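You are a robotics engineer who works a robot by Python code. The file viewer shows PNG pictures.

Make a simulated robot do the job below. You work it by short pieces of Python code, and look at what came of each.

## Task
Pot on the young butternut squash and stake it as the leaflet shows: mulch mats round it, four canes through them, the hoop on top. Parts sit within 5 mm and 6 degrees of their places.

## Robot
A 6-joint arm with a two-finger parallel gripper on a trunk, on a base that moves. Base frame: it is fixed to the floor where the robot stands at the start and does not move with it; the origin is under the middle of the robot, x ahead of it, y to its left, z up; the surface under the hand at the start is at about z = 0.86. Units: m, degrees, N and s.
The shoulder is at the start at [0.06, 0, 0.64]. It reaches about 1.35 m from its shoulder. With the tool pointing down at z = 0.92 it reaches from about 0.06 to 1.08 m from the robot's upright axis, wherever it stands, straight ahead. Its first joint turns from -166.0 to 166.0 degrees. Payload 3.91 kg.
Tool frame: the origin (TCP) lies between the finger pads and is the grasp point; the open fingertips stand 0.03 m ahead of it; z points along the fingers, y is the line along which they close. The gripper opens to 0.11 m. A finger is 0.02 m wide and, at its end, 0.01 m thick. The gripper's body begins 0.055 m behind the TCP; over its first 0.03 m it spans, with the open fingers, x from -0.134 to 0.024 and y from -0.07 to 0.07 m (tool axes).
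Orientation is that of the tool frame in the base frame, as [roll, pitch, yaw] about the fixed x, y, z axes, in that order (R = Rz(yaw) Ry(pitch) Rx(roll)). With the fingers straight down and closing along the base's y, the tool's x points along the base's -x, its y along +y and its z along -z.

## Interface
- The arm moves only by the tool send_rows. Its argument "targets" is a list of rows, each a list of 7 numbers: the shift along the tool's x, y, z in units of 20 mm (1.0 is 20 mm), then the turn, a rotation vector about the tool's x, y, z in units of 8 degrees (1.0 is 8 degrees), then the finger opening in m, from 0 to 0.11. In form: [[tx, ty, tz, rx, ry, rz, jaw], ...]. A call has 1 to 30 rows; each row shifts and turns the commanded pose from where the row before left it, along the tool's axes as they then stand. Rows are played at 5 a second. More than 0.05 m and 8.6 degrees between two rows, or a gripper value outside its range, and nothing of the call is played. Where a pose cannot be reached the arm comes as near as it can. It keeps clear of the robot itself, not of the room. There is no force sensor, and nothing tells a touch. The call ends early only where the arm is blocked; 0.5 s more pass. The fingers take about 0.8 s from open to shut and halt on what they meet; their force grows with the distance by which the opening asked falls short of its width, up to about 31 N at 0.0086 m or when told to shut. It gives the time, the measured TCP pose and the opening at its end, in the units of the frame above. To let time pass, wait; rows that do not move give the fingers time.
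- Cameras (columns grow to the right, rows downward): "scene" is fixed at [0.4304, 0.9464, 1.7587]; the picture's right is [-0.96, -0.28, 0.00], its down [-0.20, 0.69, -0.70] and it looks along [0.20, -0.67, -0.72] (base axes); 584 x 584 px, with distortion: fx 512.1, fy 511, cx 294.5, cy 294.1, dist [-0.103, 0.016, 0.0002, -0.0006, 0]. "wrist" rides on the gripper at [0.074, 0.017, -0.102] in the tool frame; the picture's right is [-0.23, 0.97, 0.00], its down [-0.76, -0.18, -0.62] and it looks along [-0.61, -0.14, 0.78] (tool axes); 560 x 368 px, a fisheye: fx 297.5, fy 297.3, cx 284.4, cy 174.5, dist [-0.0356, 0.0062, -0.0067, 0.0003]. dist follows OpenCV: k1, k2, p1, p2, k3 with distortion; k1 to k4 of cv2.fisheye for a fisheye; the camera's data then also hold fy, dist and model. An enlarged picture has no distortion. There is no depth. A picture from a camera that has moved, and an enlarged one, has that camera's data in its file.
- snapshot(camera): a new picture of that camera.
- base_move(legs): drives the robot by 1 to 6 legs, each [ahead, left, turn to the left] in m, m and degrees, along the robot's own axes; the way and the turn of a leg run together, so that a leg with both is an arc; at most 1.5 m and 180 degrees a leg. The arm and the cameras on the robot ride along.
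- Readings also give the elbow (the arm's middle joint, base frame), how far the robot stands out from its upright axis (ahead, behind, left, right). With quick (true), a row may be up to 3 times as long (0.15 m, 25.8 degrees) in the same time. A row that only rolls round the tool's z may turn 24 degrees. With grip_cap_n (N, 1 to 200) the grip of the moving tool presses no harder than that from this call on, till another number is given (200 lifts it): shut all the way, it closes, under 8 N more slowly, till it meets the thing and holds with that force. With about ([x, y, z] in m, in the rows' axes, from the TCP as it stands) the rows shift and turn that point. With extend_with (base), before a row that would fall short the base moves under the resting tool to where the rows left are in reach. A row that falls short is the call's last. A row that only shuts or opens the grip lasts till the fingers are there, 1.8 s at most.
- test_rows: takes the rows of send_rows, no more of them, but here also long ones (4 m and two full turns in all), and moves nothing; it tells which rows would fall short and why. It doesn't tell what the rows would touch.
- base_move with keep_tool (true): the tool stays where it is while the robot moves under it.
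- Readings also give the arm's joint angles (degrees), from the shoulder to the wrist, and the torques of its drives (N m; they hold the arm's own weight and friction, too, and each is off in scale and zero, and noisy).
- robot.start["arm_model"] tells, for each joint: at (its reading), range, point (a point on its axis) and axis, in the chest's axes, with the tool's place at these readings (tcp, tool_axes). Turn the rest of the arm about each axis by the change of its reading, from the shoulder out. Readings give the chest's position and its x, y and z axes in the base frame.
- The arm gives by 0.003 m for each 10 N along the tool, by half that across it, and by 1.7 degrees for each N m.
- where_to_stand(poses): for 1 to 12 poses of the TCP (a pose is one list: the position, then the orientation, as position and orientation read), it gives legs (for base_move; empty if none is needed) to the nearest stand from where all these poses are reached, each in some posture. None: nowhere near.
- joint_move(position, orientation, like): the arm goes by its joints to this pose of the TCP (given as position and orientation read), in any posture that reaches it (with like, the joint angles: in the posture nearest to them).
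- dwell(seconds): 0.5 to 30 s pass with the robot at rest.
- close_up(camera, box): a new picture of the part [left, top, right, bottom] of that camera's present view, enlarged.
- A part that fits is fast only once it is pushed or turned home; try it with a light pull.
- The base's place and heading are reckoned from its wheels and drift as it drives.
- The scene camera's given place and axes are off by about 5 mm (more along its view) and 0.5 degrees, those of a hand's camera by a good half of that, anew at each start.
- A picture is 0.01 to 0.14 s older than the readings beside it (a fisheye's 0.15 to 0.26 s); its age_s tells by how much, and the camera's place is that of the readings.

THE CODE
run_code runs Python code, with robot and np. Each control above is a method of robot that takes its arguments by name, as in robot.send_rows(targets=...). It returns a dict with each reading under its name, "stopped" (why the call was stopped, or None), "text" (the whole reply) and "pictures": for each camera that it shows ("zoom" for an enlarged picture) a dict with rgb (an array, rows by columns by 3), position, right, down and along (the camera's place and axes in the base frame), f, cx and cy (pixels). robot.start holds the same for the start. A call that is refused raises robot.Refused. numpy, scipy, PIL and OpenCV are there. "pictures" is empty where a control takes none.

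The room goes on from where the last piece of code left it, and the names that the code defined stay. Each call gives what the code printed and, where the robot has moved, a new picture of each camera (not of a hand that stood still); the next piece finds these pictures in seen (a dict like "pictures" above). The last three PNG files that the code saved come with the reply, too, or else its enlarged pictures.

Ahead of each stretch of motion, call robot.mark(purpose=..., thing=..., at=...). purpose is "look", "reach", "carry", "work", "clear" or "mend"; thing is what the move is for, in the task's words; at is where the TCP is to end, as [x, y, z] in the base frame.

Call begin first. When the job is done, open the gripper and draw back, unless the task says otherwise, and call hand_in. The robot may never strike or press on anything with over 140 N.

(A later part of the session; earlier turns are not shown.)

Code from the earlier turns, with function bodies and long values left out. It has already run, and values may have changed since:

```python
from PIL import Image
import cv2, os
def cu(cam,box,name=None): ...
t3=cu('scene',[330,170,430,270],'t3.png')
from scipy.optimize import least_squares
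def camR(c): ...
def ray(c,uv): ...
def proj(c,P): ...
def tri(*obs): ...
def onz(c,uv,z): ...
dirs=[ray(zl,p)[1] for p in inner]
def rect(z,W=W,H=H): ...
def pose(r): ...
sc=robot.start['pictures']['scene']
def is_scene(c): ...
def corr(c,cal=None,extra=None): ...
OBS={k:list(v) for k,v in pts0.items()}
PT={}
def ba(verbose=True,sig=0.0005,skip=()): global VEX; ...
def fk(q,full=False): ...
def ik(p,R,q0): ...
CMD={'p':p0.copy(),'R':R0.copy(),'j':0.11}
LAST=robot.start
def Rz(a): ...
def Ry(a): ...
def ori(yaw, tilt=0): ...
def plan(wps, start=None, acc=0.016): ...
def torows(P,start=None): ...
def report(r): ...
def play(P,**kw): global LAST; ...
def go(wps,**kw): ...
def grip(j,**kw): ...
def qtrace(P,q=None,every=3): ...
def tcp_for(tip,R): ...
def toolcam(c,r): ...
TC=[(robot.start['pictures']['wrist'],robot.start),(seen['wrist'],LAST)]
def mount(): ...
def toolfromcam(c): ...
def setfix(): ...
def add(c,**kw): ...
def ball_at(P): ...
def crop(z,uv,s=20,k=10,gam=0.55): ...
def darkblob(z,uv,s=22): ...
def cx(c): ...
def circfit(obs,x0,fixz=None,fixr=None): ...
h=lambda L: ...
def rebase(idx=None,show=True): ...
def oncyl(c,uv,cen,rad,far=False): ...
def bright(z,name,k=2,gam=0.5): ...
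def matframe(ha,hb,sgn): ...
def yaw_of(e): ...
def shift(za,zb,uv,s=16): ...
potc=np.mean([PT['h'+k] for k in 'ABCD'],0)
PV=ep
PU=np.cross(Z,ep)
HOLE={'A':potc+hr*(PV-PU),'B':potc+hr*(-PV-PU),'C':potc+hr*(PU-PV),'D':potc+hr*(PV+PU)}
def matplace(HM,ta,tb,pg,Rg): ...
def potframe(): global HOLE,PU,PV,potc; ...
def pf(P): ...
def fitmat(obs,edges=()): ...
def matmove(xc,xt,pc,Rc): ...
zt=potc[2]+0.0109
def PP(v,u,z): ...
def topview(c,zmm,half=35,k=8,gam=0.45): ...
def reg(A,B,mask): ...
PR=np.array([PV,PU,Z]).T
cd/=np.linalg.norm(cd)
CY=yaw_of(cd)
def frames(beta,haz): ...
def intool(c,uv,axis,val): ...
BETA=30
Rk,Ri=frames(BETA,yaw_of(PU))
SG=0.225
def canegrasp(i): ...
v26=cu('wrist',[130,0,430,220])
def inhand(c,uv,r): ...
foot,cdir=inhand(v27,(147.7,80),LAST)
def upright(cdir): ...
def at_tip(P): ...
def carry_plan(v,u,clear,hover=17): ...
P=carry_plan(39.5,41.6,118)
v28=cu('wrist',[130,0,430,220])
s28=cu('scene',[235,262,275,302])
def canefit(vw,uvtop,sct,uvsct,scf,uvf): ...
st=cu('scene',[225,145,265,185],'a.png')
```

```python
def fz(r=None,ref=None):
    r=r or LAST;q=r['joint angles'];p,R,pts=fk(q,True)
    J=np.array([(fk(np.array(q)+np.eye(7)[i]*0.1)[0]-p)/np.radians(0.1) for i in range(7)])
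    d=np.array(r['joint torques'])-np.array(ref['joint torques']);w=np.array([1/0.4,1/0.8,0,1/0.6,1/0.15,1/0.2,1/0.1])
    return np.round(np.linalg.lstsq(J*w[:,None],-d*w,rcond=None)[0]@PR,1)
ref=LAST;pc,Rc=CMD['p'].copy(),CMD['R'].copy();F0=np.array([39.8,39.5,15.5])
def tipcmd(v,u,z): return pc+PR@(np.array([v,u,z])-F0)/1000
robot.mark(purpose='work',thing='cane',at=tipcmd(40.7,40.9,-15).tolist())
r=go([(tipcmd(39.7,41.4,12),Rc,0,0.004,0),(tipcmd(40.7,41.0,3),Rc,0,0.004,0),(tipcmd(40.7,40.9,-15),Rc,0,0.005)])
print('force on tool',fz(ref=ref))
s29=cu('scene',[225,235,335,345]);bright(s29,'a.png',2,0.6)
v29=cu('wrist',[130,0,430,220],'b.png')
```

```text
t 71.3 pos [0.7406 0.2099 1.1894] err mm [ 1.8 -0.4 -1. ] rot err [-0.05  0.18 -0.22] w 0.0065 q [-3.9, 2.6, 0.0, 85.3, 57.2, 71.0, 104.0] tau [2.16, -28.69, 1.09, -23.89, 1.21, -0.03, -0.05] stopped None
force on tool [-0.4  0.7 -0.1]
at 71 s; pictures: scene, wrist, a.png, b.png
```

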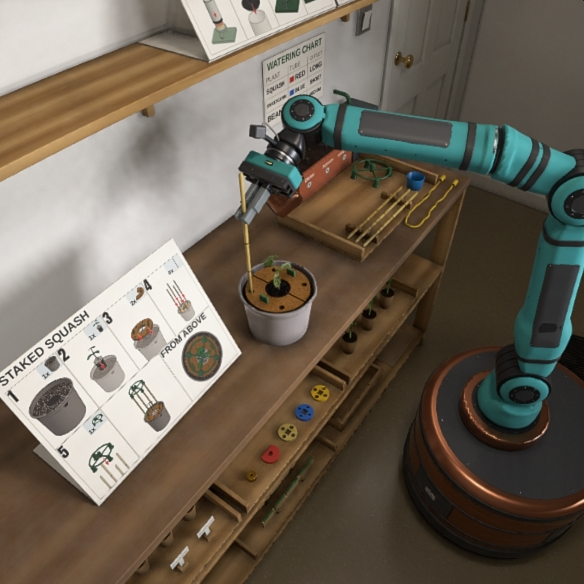

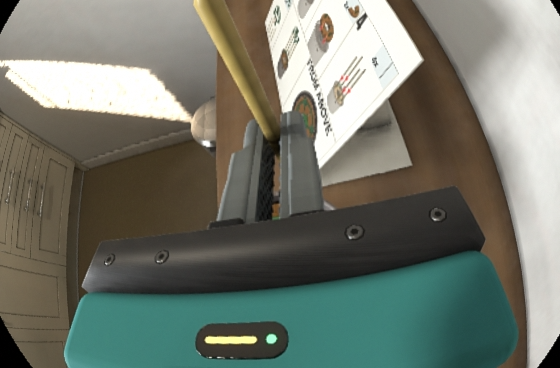

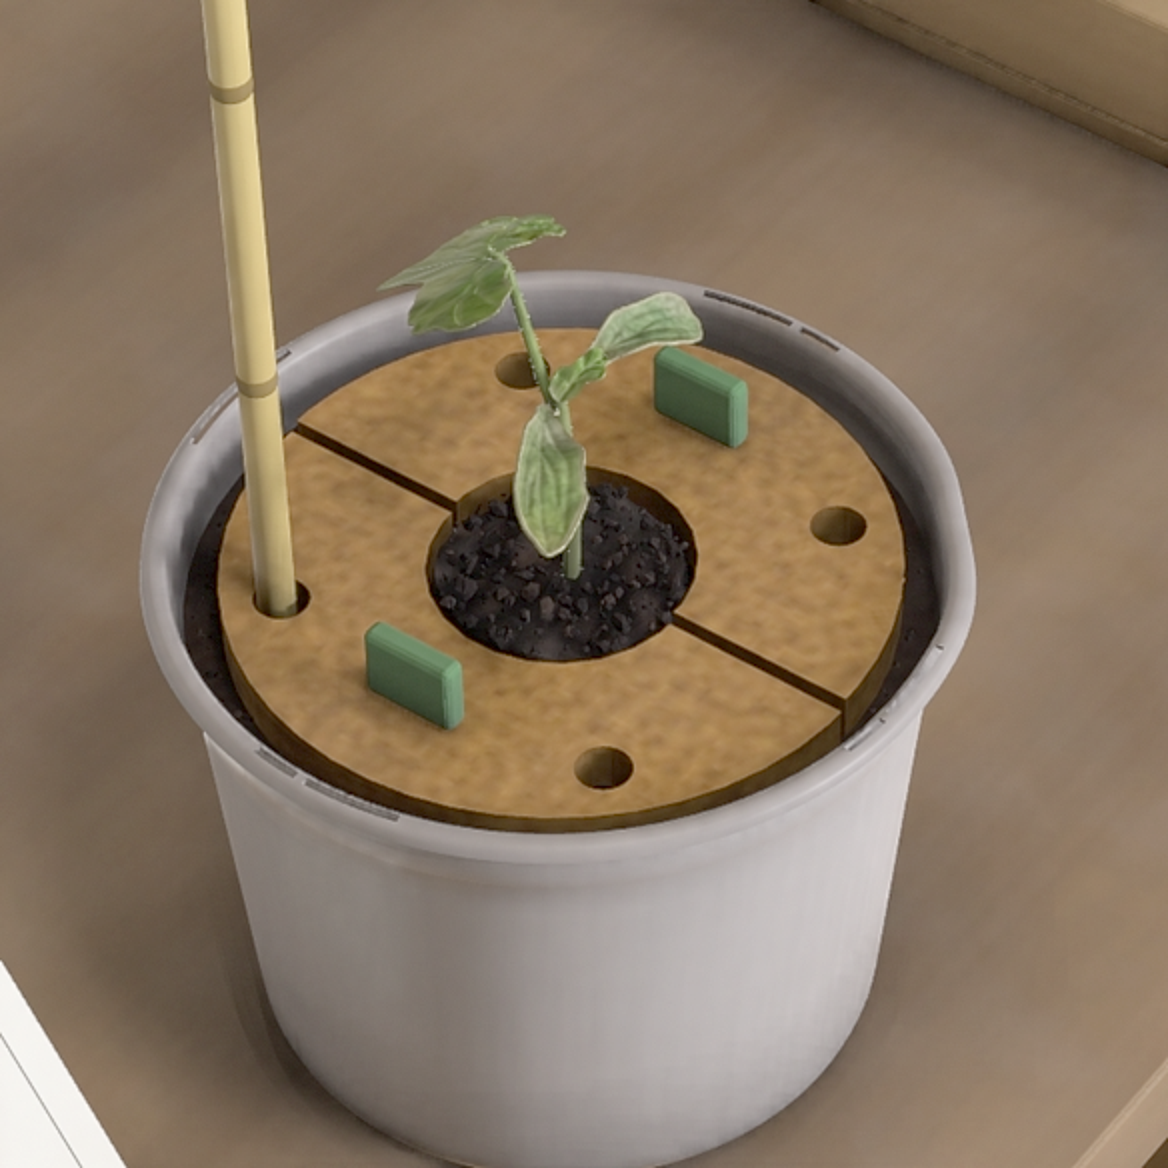

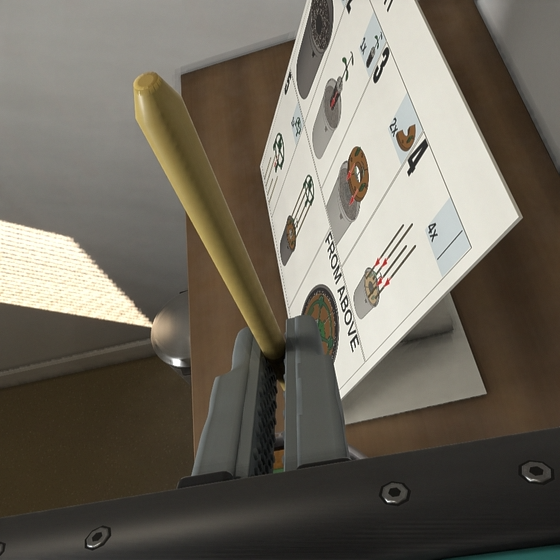

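```python
def zerr(): return (pose(LAST)[0][2]-CMD['p'][2])*1000
robot.mark(purpose='work',thing='cane',at=tipcmd(40.7,40.9,-65).tolist())
for zz_ in (-56,-63,-69):
    r=go([(tipcmd(40.7,40.9,zz_),Rc,0,0.012 if zz_==-56 else 0.004)])
    f=fz(ref=ref);print(zz_,'force',f,'zerr',zerr())
    if f[2]>12: break
s30=cu('scene',[225,235,335,345]);bright(s30,'a.png',2,0.6)
v30=cu('wrist',[130,0,430,220],'b.png')
```

```text
t 72.4 pos [0.7392 0.2096 1.151 ] err mm [ 0.4 -0.7  1.6] rot err [ 0.04  0.15 -0.12] w 0.0065 q [-3.9, 2.3, 0.0, 89.9, 58.6, 68.8, 100.1] tau [1.61, -29.35, 0.89, -24.08, 1.32, 0.09, -0.03] stopped None
-56 force [ 0.4  0.3 -0.5] zerr 1.556867693372821
t 73.4 pos [0.7412 0.2097 1.1417] err mm [ 2.4 -0.6 -0.7] rot err [ 0.23  0.08 -0.32] w 0.0065 q [-3.8, 2.2, 0.0, 90.8, 59.0, 68.4, 99.3] tau [1.9, -29.05, 0.88, -24.26, 1.15, 0.1, -0.16] stopped None
-63 force [ 0.3  0.9 -0.2] zerr -0.7431323066271478
t 74.0 pos [0.7385 0.2076 1.1388] err mm [-0.3 -2.7  2.4] rot err [ 0.24 -0.19 -0.25] w 0.0065 q [-3.8, 2.1, 0.0, 91.5, 59.4, 68.1, 98.5] tau [2.99, -22.85, 0.95, -19.49, -0.22, 0.47, 0.03] stopped None
-69 force [0.  2.3 7.8] zerr 2.356867693372955
at 74 s; pictures: scene, wrist, a.png, b.png
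```

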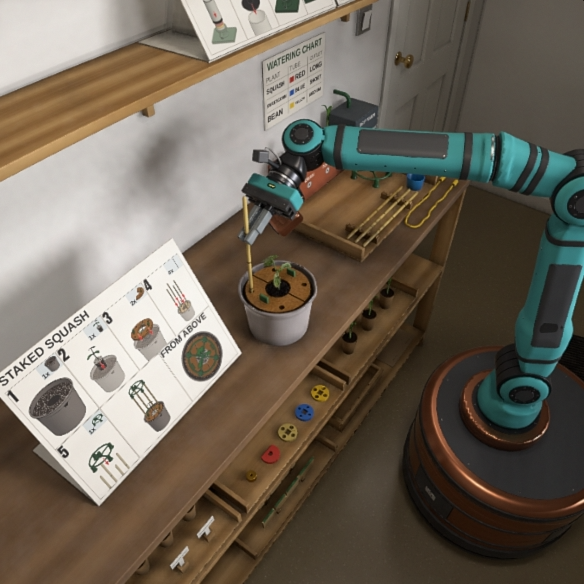

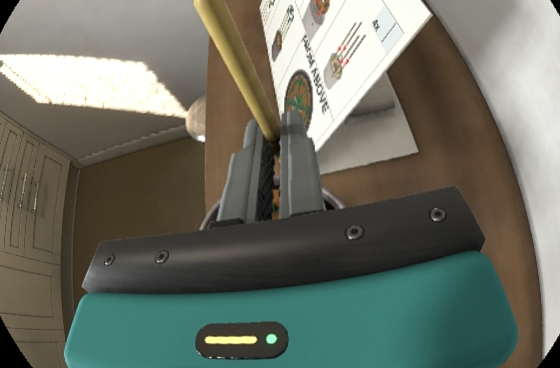

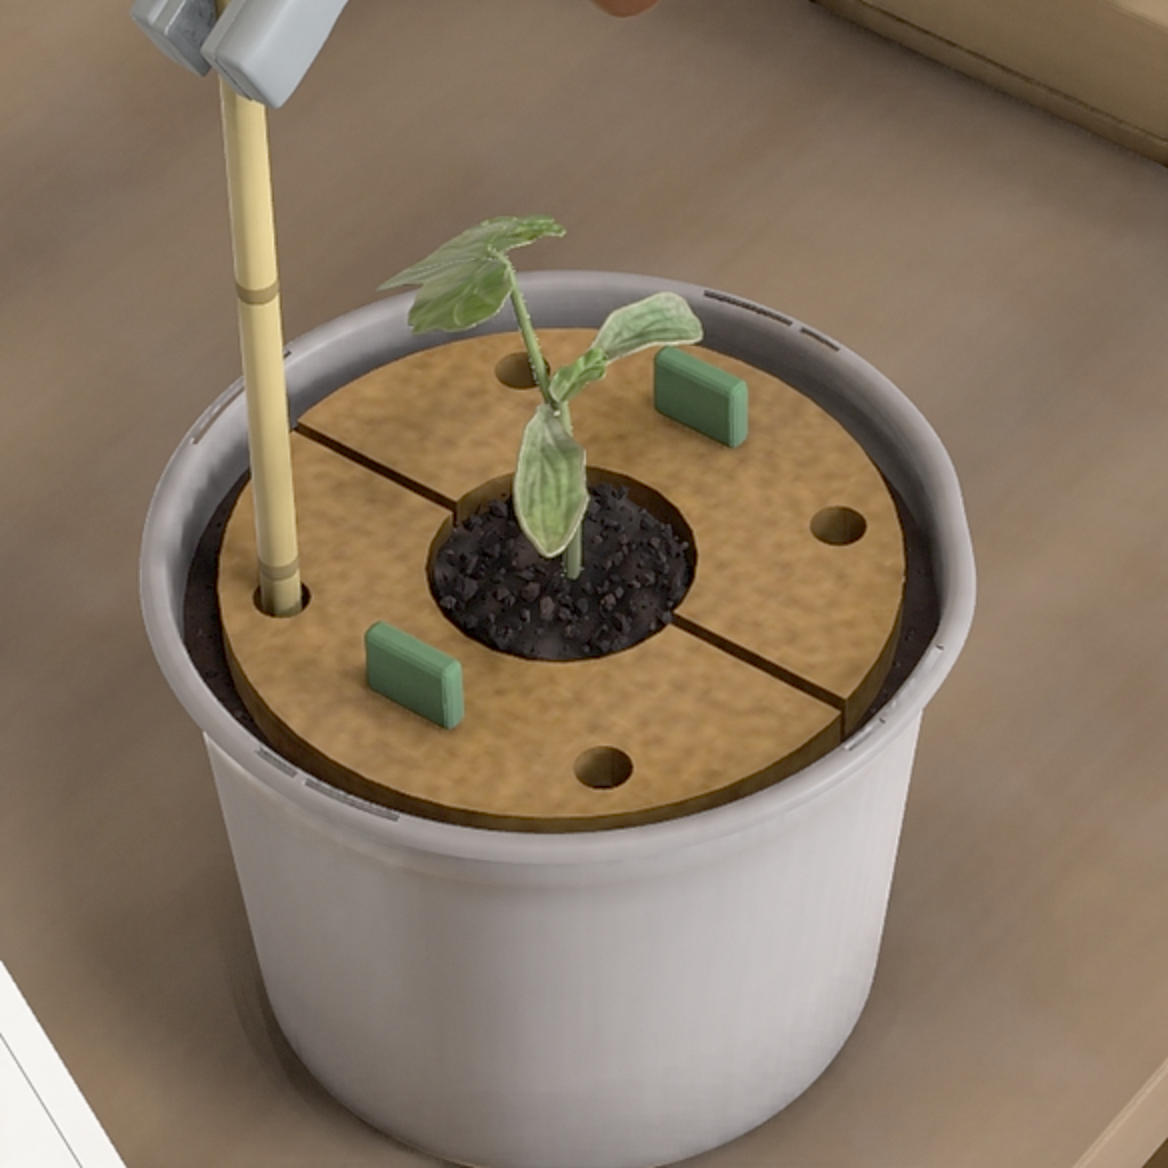

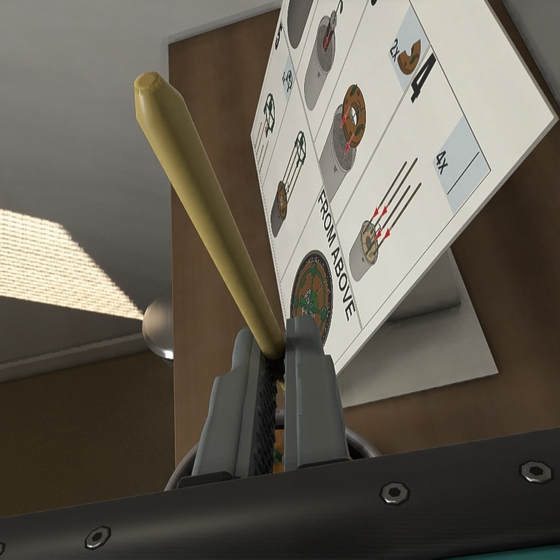

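```python
def ringz(z_,uv,hk):
    return pf(oncyl(z_,uv,HOLE[hk],0.0042))
r=go([(tipcmd(40.7,40.9,-74),Rc,0,0.003)]);print('press',fz(ref=ref),zerr())
sA=cu('scene',[235,262,275,302])
r=go([(tipcmd(40.7,40.9,-64),Rc,0,0.004)]);print('pull',fz(ref=ref),zerr())
sB=cu('scene',[235,262,275,302])
Image.fromarray(np.hstack([sA['rgb'],sB['rgb']])).save('a.png')
```

```text
t 74.8 pos [0.7383 0.2071 1.1386] err mm [-0.5 -3.2  7.2] rot err [ 0.45 -0.21 -0.07] w 0.0065 q [-3.7, 2.2, 0.0, 91.5, 59.6, 68.0, 98.3] tau [2.67, -15.29, 1.03, -10.49, -2.24, 0.71, -0.13] stopped None
press [ 0.6  2.2 20.7] 7.15686769337287
t 75.9 pos [0.74   0.21   1.1409] err mm [ 1.2 -0.3 -0.5] rot err [ 0.15  0.16 -0.23] w 0.0065 q [-3.8, 2.3, 0.0, 90.9, 59.0, 68.4, 99.3] tau [2.72, -28.5, 0.85, -24.68, 1.23, -0.02, -0.14] stopped None
pull [-0.8  1.3 -0.7] -0.5431323066271698
at 76 s; pictures: scene, wrist, a.png
```

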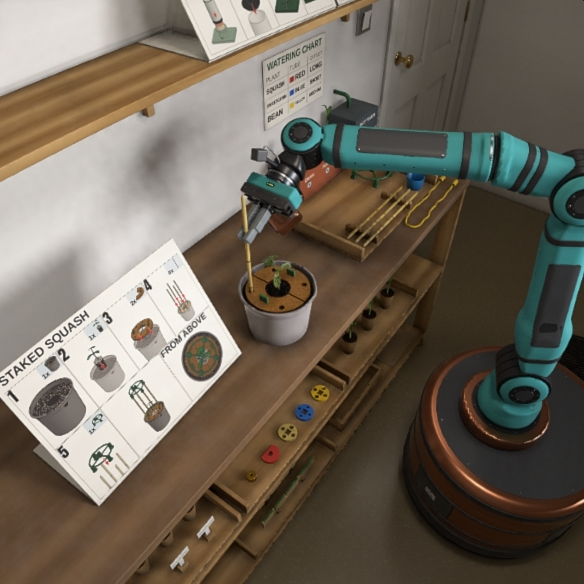

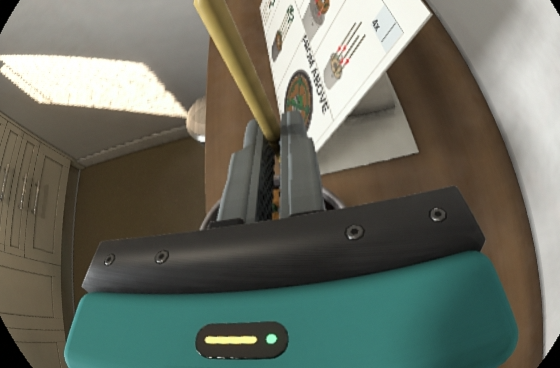

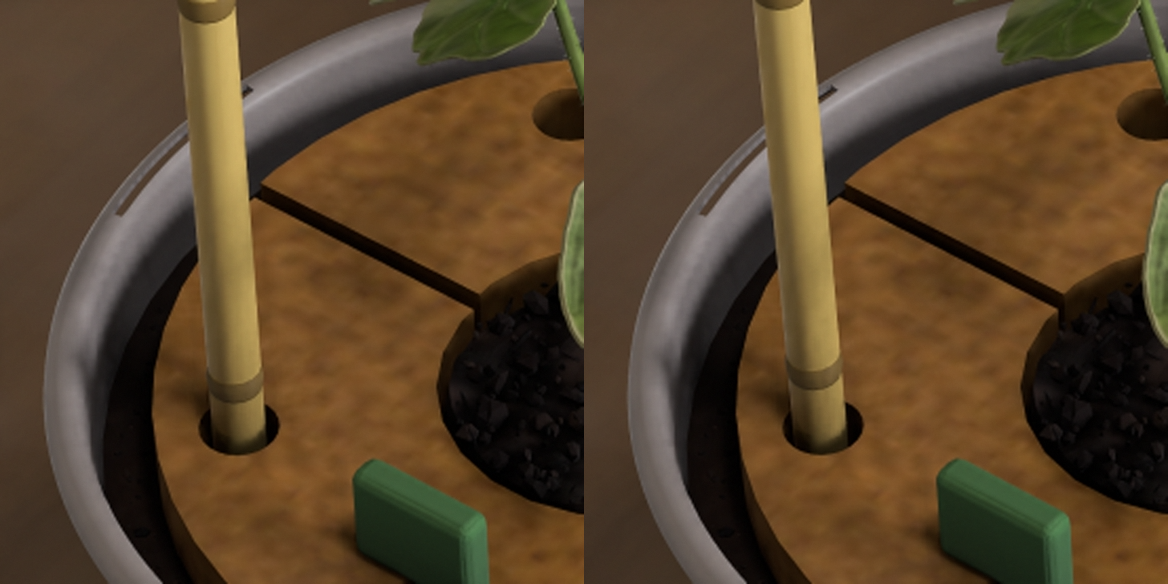

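```python
def rectpart(z,x0,y0,w,h,k):
    P=proj(z,[z['position']+d for d in dirs]).astype(np.float32)
    M=cv2.getPerspectiveTransform(P,np.float32([[0,0],[1800,0],[1800,1000],[0,1000]]))
    S=np.array([[k/1.19,0,-x0*k/1.19],[0,k,-y0*k],[0,0,1]])
    return cv2.warpPerspective(z['rgb'],S@M,(int(w*k/1.19),int(h*k)),flags=cv2.INTER_CUBIC)
zf=cu('scene',[122,372,182,436])
Image.fromarray(rectpart(zf,650,530,270,380,4)).save('a.png')
```

```text
at 76 s; pictures: a.png
```

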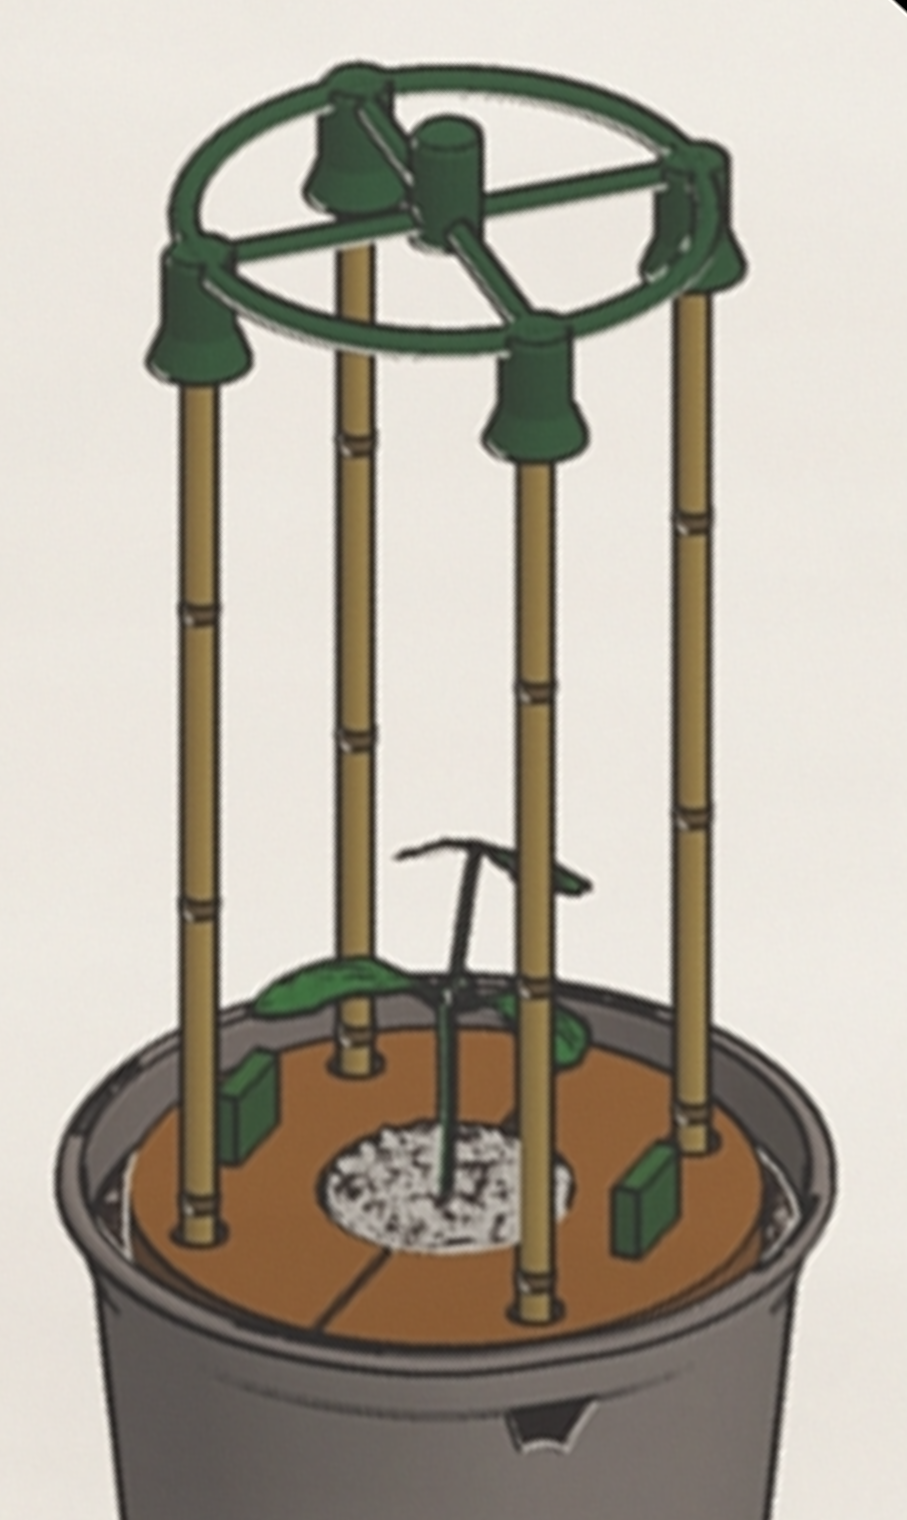

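```python
print(ringz(sA,(236,391.5),'D'),ringz(sB,(231,380),'D'))
r=go([(tipcmd(40.7,40.9,-80),Rc,0,0.004)]);print('press',fz(ref=ref),zerr())
sC=cu('scene',[235,262,275,302]);vC=cu('wrist',[130,0,430,220])
r=go([(tipcmd(40.7,40.9,-64.5),Rc,0,0.005)]);print('pull',fz(ref=ref),zerr())
sD=cu('scene',[235,262,275,302])
Image.fromarray(np.hstack([sA['rgb'],sC['rgb'],sD['rgb']])).save('a.png')
print(shift(sA,sC,(236,388),20),shift(sA,sD,(236,375),14),shift(v30,vC,(147,84),14))
```

```text
[37.8 43.7 20.7] [38.2 44.1 23.1]
t 77.2 pos [0.7381 0.2063 1.1342] err mm [-0.7 -4.   8.8] rot err [ 0.51 -0.33 -0.14] w 0.007 q [-3.6, 2.2, 0.0, 92.0, 59.9, 67.8, 97.7] tau [3.3, -12.67, 0.92, -10.0, -2.8, 0.6, -0.07] stopped None
press [-0.5  2.6 23. ] 8.756867693372916
t 78.3 pos [0.7394 0.2096 1.142 ] err mm [ 0.6 -0.7  1.1] rot err [-0.2   0.07 -0.28] w 0.0067 q [-3.9, 2.2, 0.0, 90.9, 58.7, 68.3, 99.2] tau [2.71, -28.47, 0.96, -24.48, 1.29, 0.1, -0.09] stopped None
pull [-0.4  1.4 -0.7] 1.056867693372876
Traceback (most recent call last):
  File "code68", line 7, in <module>
    print(shift(sA,sC,(236,388),20),shift(sA,sD,(236,375),14),shift(v30,vC,(147,84),14))
                                    ~~~~~^^^^^^^^^^^^^^^^^^^^
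  File "code28", line 12, in shift
    dx=(m[y,x-1]-m[y,x+1])/(2*(m[y,x-1]-2*m[y,x]+m[y,x+1]));dy=(m[y-1,x]-m[y+1,x])/(2*(m[y-1,x]-2*m[y,x]+m[y+1,x]))
                                                                         ~^^^^^^^
IndexError: index 25 is out of bounds for axis 0 with size 25
at 78 s; pictures: scene, wrist, a.png
```

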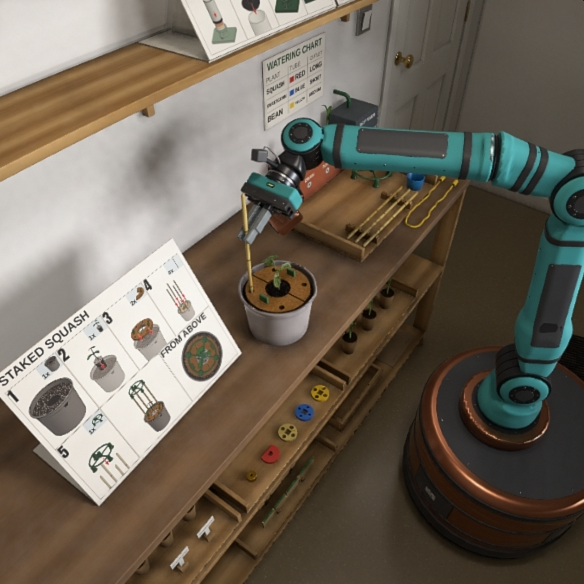

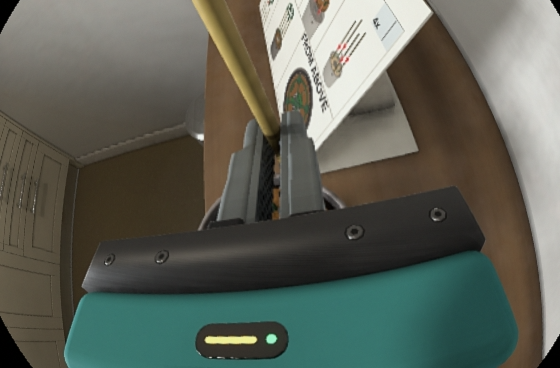

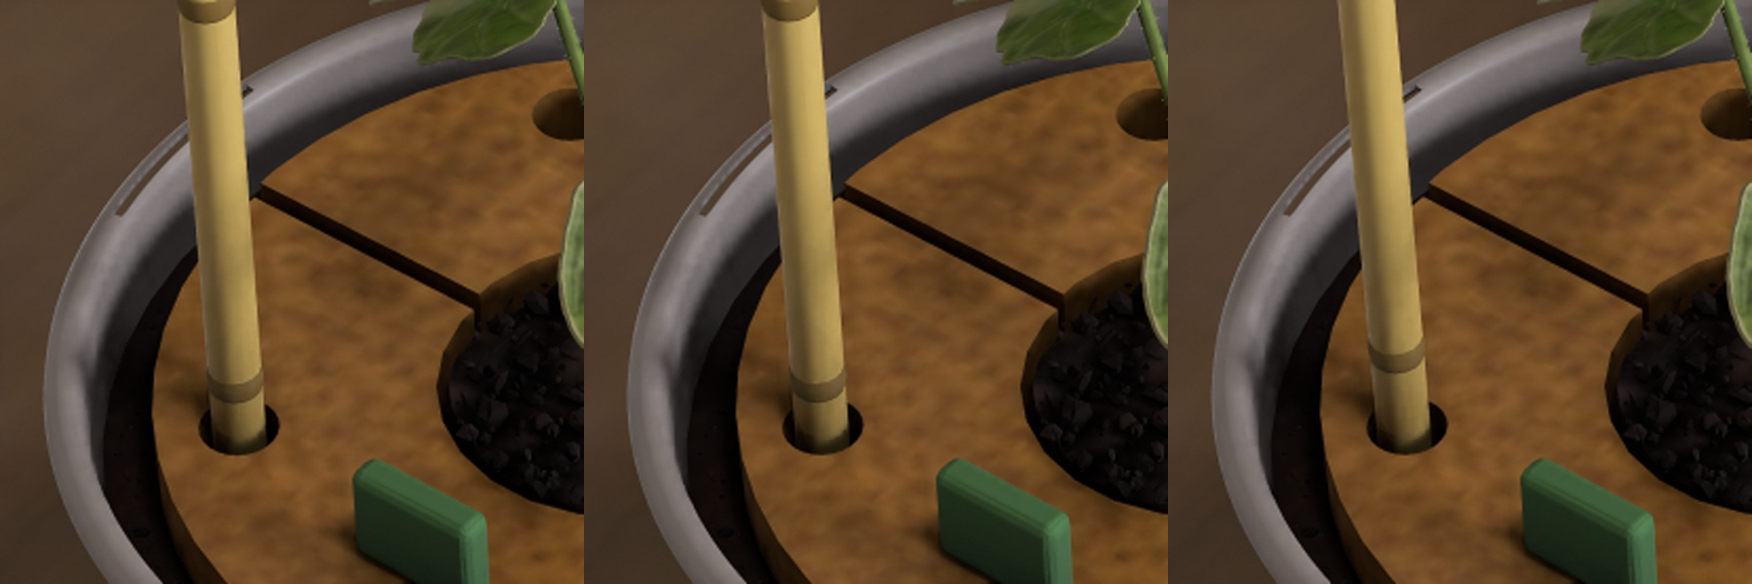

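```python
tgt=tipcmd(40.2,41.2,-72.5)
robot.mark(purpose='work',thing='cane',at=tgt.tolist())
r=go([(tgt,Rc,0,0.005)]);print(fz(ref=ref))
def release(back=0.045):
    p,R=CMD['p'].copy(),CMD['R'].copy();b=p-back*PU+[0,0,0.012]
    robot.mark(purpose='clear',thing='cane',at=b.tolist())
    return play([(p+[0,0,0.001],R,0.014),(p+[0,0,0.001],R,0.026)]+plan([(b,R,0.026,0.03)],start=dict(p=p+[0,0,0.001],R=R,j=0.026)))
r=release()
sE=cu('scene',[235,262,275,302],'a.png');print(ringz(sE,(236,391),'D'))
t3n=cu('scene',[330,170,430,270],'b.png')
```

```text
t 79.1 pos [0.7387 0.2111 1.1341] err mm [0.3 0.4 1.2] rot err [-0.23 -0.03 -0.05] w 0.0067 q [-4.0, 2.2, 0.0, 91.6, 58.9, 67.8, 98.6] tau [2.19, -26.75, 0.65, -21.43, 0.83, 0.14, -0.21] stopped None
[0.  0.8 3. ]
t 80.7 pos [0.724  0.1677 1.1457] err mm [ 0.4 -0.5  0.8] rot err [-0.22  0.02 -0.07] w 0.0256 q [-0.1, 0.6, 0.0, 92.2, 59.1, 71.6, 97.3] tau [2.43, -26.88, 1.14, -24.04, 1.3, 0.24, -0.05] stopped None
[37.8 43.7 20.8]
at 81 s; pictures: scene, wrist, a.png, b.png
```

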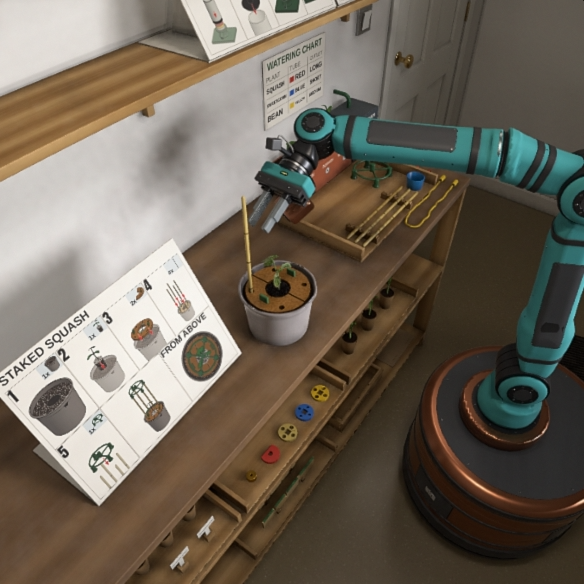

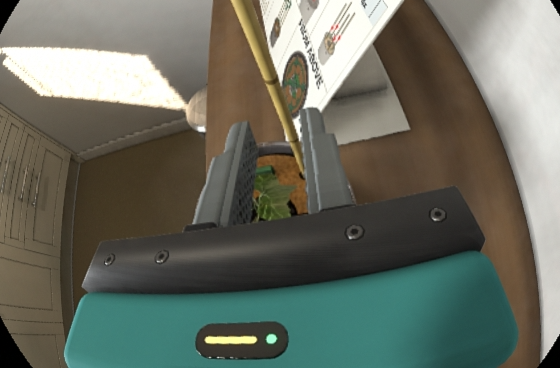

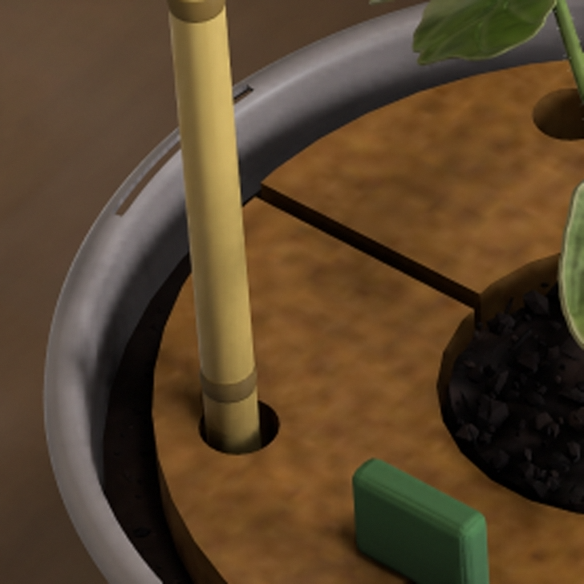

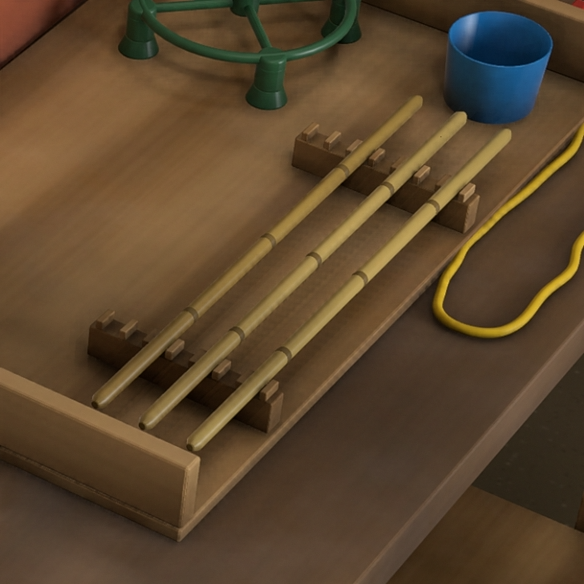

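```python
TC.append((seen['wrist'],LAST))
CN={}
def canes_now(z,ids):
    for i in ids:
        e=[]
        for end in 'tb':
            uv=np.array([u for c,u in OBS['c%d%s'%(i,end)] if c is t3][0],float);d=shift(t3,z,uv,9)
            dd=onz(cx(t3),uv+d,0.89)-onz(cx(t3),uv,0.89);e.append(PT['c%d%s'%(i,end)]+dd);print(i,end,d,dd@PR*1000)
        CN[i]=e
canes_now(t3n,(1,2,3))
def canegrasp(i):
    global Rk,Ri,cd,CY
    f_,t_=CN[i];cd=t_-f_;cd[2]=0;cd/=np.linalg.norm(cd);CY=yaw_of(cd);Rk,Ri=frames(BETA,yaw_of(PU))
    gp=f_+cd*SG;gp[2]=0.8903
    return gp-Rk[:,2]*0.0185-(0.0014*PV-0.0008*PU+[0,0,0.0009])
def reach_cane(i):
    G=canegrasp(i)
    P=plan([(G+[0,0,0.09]+0.04*PU,Rk,0.017,0.042,0.045),(G+[0,0,0.022],Rk,0.017,0.025,0.004),(G,Rk,0.017,0.012)])
    return G,P
G,P=reach_cane(1)
for p,R,j in P[:10]: print(pf(p+R@[0,0,0.03]),pf(p+R@[-0.134,0,-0.055]),pf(p+R@[0.085,0.017,-0.09]))
qtrace(P,every=5)
robot.mark(purpose='reach',thing='cane',at=G.tolist())
r=play(P)
v31=cu('wrist',[130,0,430,220]);bright(v31,'a.png',2,0.8)
```

```text
1 t [-1.4281 -0.4167] [0.773  0.0916 0.    ]
1 b [-2.3506 -0.9158] [1.2059 0.0705 0.    ]
2 t [-1.1815 -0.4435] [ 0.6897 -0.0068  0.    ]
2 b [-2.0493 -0.8038] [1.0695 0.0584 0.    ]
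3 t [-1.1537 -0.9044] [ 0.8894 -0.407   0.    ]
3 b [-1.8901 -0.9652] [ 1.0882 -0.0864  0.    ]
[ 38.4   0.6 158.4] [  38.4 -142.2   89.3] [ 55.4 -56.7 293.9]
[ 34.6 -18.8 148.8] [  34.5 -166.7   91.3] [ 51.6 -65.1 288.4]
[ 28.6 -49.5 134. ] [  28.3 -203.4   95.4] [ 45.7 -78.  278.3]
[ 22.1 -82.8 118.5] [  21.8 -240.5  100.9] [ 39.3 -91.7 265.3]
[  15.7 -116.3  103.4] [  15.2 -275.   107. ] [  33.  -105.5  250. ]
[   9.2 -150.2   88.8] [   8.7 -306.9  113.6] [  26.6 -119.9  232.7]
[   2.8 -184.3   74.7] [   2.2 -336.3  120.3] [  20.3 -135.   213.2]
[  -3.7 -218.5   61.1] [  -4.3 -363.   126.6] [  13.9 -151.1  191.7]
[ -10.1 -252.8   48. ] [ -10.8 -387.3  132.3] [   7.6 -168.6  168.5]
[ -16.6 -287.1   35.5] [ -17.3 -409.1  137. ] [   1.3 -187.5  143.6]
0 [0.72  0.162 1.142] [ 0.  1.  0. 92. 58. 72. 98.]
5 [0.647 0.042 1.084] [  4.  -3.   0.  94.  23.  83. 104.]
10 [ 0.567 -0.09   1.02 ] [  4.  -7.   0. 103. -15.  88. 106.]
15 [ 0.524 -0.176  0.934] [  9.  -7.   0. 115. -30.  80. 108.]
18 [ 0.523 -0.179  0.905] [  9.  -7.   0. 118. -30.  77. 109.]
t 85.0 pos [ 0.5232 -0.1812  0.9059] err mm [ 0.6 -1.8  0.5] rot err [-0.03 -0.08  0.  ] w 0.0175 q [9.7, -7.0, 0.0, 117.6, -30.5, 77.1, 109.1] tau [1.69, -18.18, 0.86, -22.29, -0.45, 0.54, 0.02] stopped None
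at 85 s; pictures: scene, wrist, a.png
```

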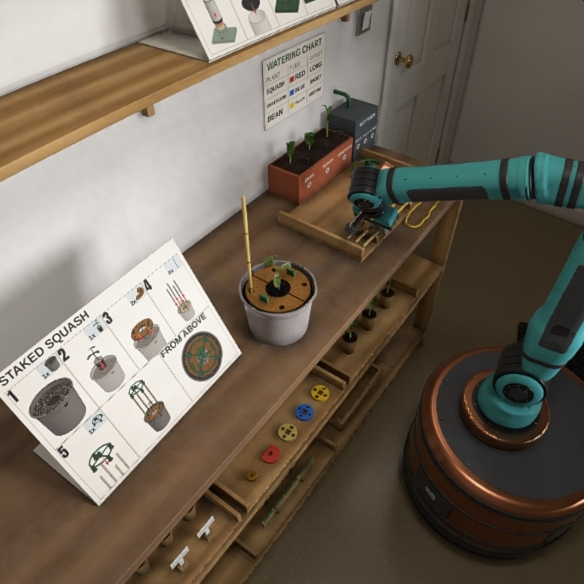

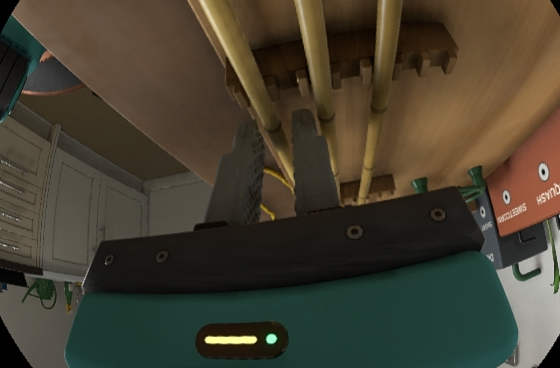

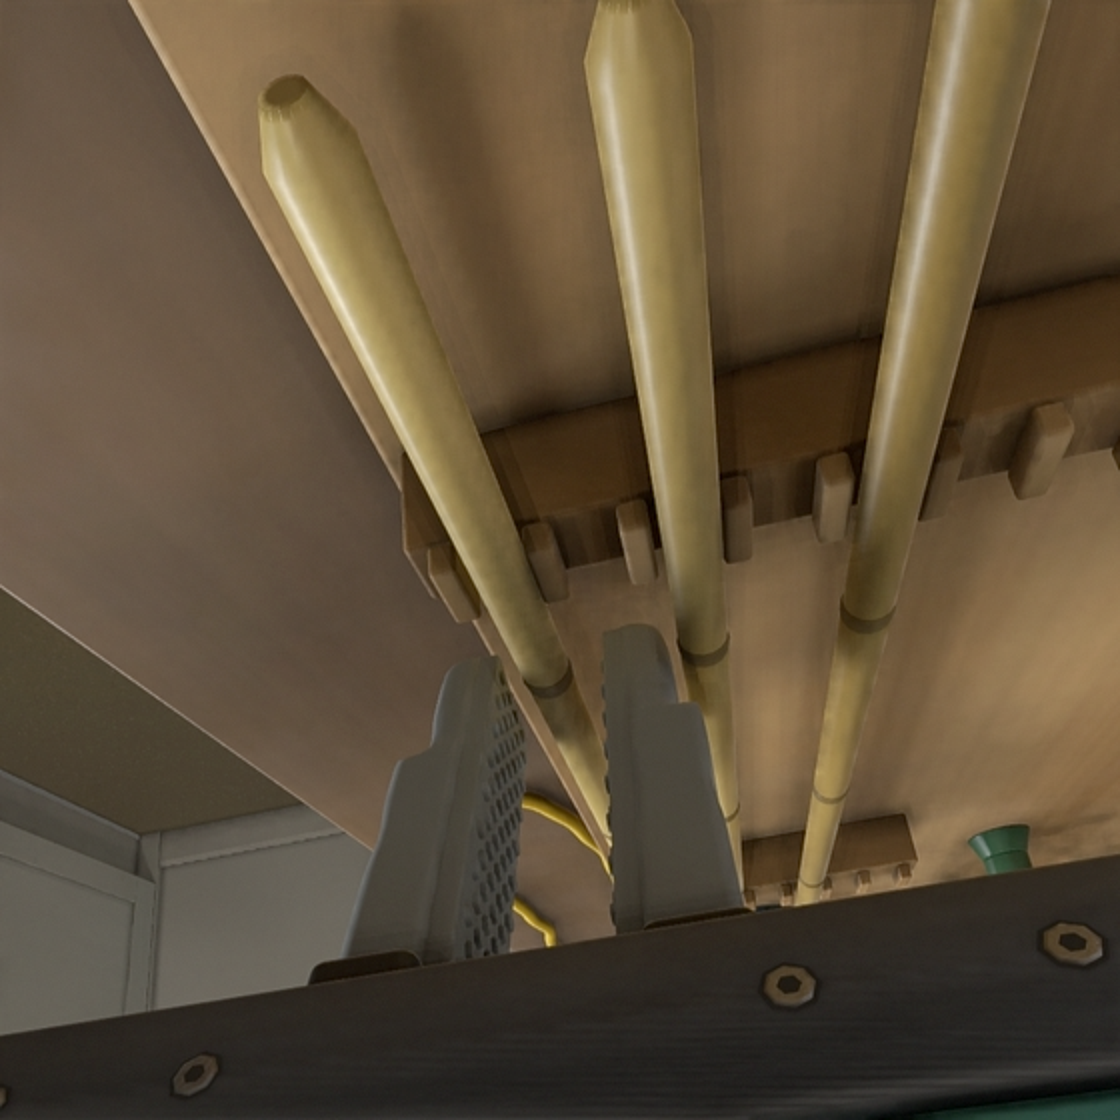

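```python
TC.append((v31,LAST));print(toolcam(v31,LAST),{k:v31[k] for k in ('f','cx','cy')},{k:v26[k] for k in ('f','cx','cy')})
print('pred',proj(corr(v31),[CN[1][1],CN[1][0]+cd*0.2345,CN[2][0]+cd*0.2345,CN[3][0]+cd*0.2345,CN[3][0]+cd*0.16]))
print('pred26',proj(corr(v26),[PT['c4b'],PT['c4n3'],PT['c3n3'],PT['c2n3']]))
def solvecane(c,uvtop,uvring):
    p,R=toolfromcam(c);o,d1=ray(corr(c),uvtop);_,d2=ray(corr(c),uvring)
    # ring is 85 mm from the top; its visible band lies about 3 mm nearer than the axis
    def f(x): 
        T=x;Q=x-cd*0.085
        return np.r_[np.cross(T-o,d1),np.cross(Q+[0,0,0.004]-o,d2)]*1000
    s=least_squares(f,o+d1*0.08,x_scale=0.001);return s.x,(s.x-p)@PR*1000,np.round(s.fun,1)
print(solvecane(v31,(142,46),(274.5,345.5)));print(solvecane(v26,(134.7,74.5),(273,358.5)))
print(v31['position'],v26['position'])
sx=cu('scene',[335,190,415,270],'a.png')
```

```text
(array([ 0.0724,  0.0175, -0.1019]), array([0.1113, 0.1641, 0.065 ])) {'f': 424.8, 'cx': 290.3, 'cy': 407.4} {'f': 424.8, 'cx': 290.3, 'cy': 407.4}
pred [[126.7335  48.8827]
 [270.8082 342.7713]
 [351.7081 325.473 ]
 [434.8469 310.8226]
 [415.936  399.2996]]
pred26 [[124.6772  74.0008]
 [268.6329 354.604 ]
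 [193.3355 368.2718]
 [120.3008 384.7971]]
(array([ 0.5523, -0.1031,  0.8852]), array([  1.1708,  84.9159, -21.6286]), array([-0. , -0.1,  0. , -0. ,  0. , -0.1]))
(array([ 0.625 , -0.1284,  0.8881]), array([ -0.2552,  83.8111, -17.5597]), array([ 0. ,  0.2, -0.1,  0. , -0.1,  0.1]))
[ 0.578  -0.0801  0.958 ] [ 0.6523 -0.105   0.9571]
at 85 s; pictures: a.png
```

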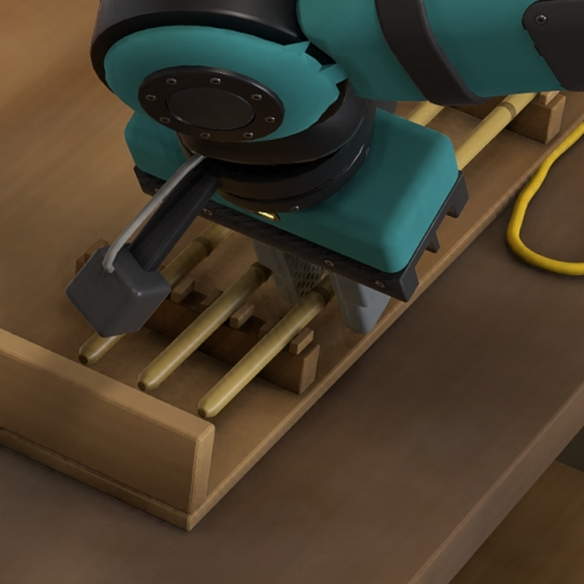

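```python
p=CMD['p']+[0,0,-0.0017]
r=play([(p,CMD['R'],0.013),(p,CMD['R'],0.0)])
v32=cu('wrist',[130,0,430,220]);bright(v32,'a.png',2,0.8)
```

```text
t 85.6 pos [ 0.5237 -0.1807  0.9052] err mm [ 1.1 -1.3  1.5] rot err [-0.09  0.03 -0.05] w 0.0066 q [9.6, -7.0, 0.0, 117.7, -30.5, 77.0, 109.2] tau [1.6, -15.78, 1.13, -21.23, 0.11, 0.49, -0.01] stopped None
at 86 s; pictures: scene, wrist, a.png
```

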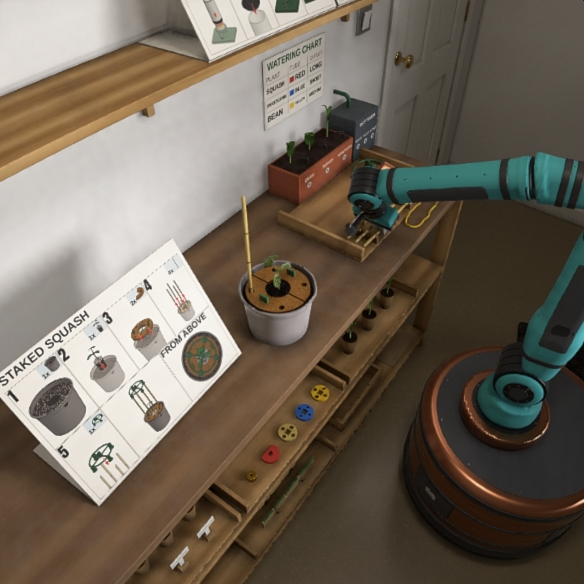

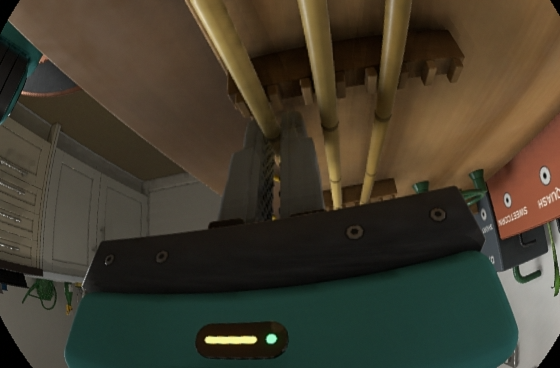

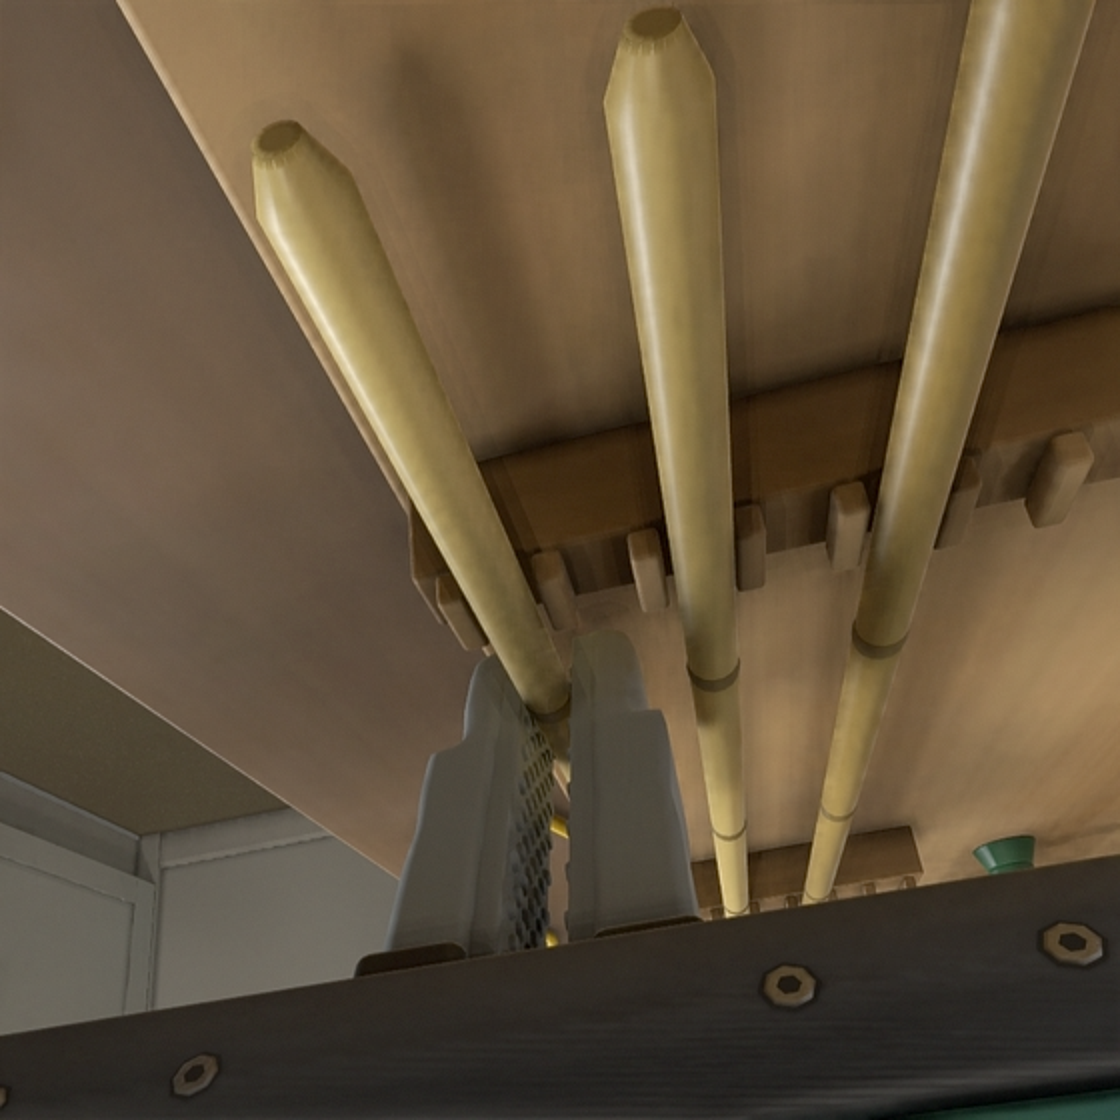

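```python
print('mat C',pf(onz(cx(s30),(301.7,383.7),zt)))
foot,cdir=inhand(v32,(139.7,68),LAST);Ru=upright(cdir)
P=carry_plan(-41.5,42.0,85,hover=18)
print(np.array([pf(p+R@foot) for p,R,j in P[3::2]]))
robot.mark(purpose='carry',thing='cane',at=P[-1][0].tolist())
r=play(P)
v33=cu('wrist',[130,0,430,220]);bright(v33,'a.png',1,0.8)
def scz(P,s=40):
    u,v=proj(cx(sc),P)[0];return cu('scene',[int(u-s/2),int(v-s/2),int(u+s/2),int(v+s/2)])
def hoverpics():
    global sF,sT
    Fw=CMD['p']+CMD['R']@foot;Tw=CMD['p']+CMD['R']@(foot-0.3195*cdir)
    sF=scz(Fw,30);sT=scz(Tw,30);Image.fromarray(np.hstack([sF['rgb'],sT['rgb']])).save('b.png')
    print('pred',proj(cx(sF),Fw),proj(cx(sT),Tw)+[584,0])
hoverpics()
```

```text
mat C [-42.3  41.4  10.9]
top in tool [ 81.7556   0.3157 -28.3178] dir [-0.8652 -0.0003  0.5014] 59.909193278972765
[[ -37.6 -640.   -23.3]
 [ -37.8 -615.8   13.5]
 [ -38.4 -555.7    7.4]
 [ -39.1 -471.     3.7]
 [ -39.7 -372.6   10.5]
 [ -40.3 -263.8   31.2]
 [ -41.  -150.8   67.1]
 [ -41.5  -47.3   93.3]
 [ -41.5   19.8   87.8]
 [ -41.5   42.    51.5]
 [ -41.5   42.    18. ]]
t 90.9 pos [0.6618 0.2366 1.2193] err mm [ 0.7  0.6 -1. ] rot err [ 0.01  0.05 -0.29] w 0.0066 q [-7.2, -4.3, 0.0, 89.7, 55.4, 69.7, 108.3] tau [1.4, -22.39, 0.95, -23.96, 1.27, 0.03, -0.03] stopped None
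pred [[296.9271 306.6003]] [[886.0579 301.6074]]
at 91 s; pictures: scene, wrist, a.png, b.png
```

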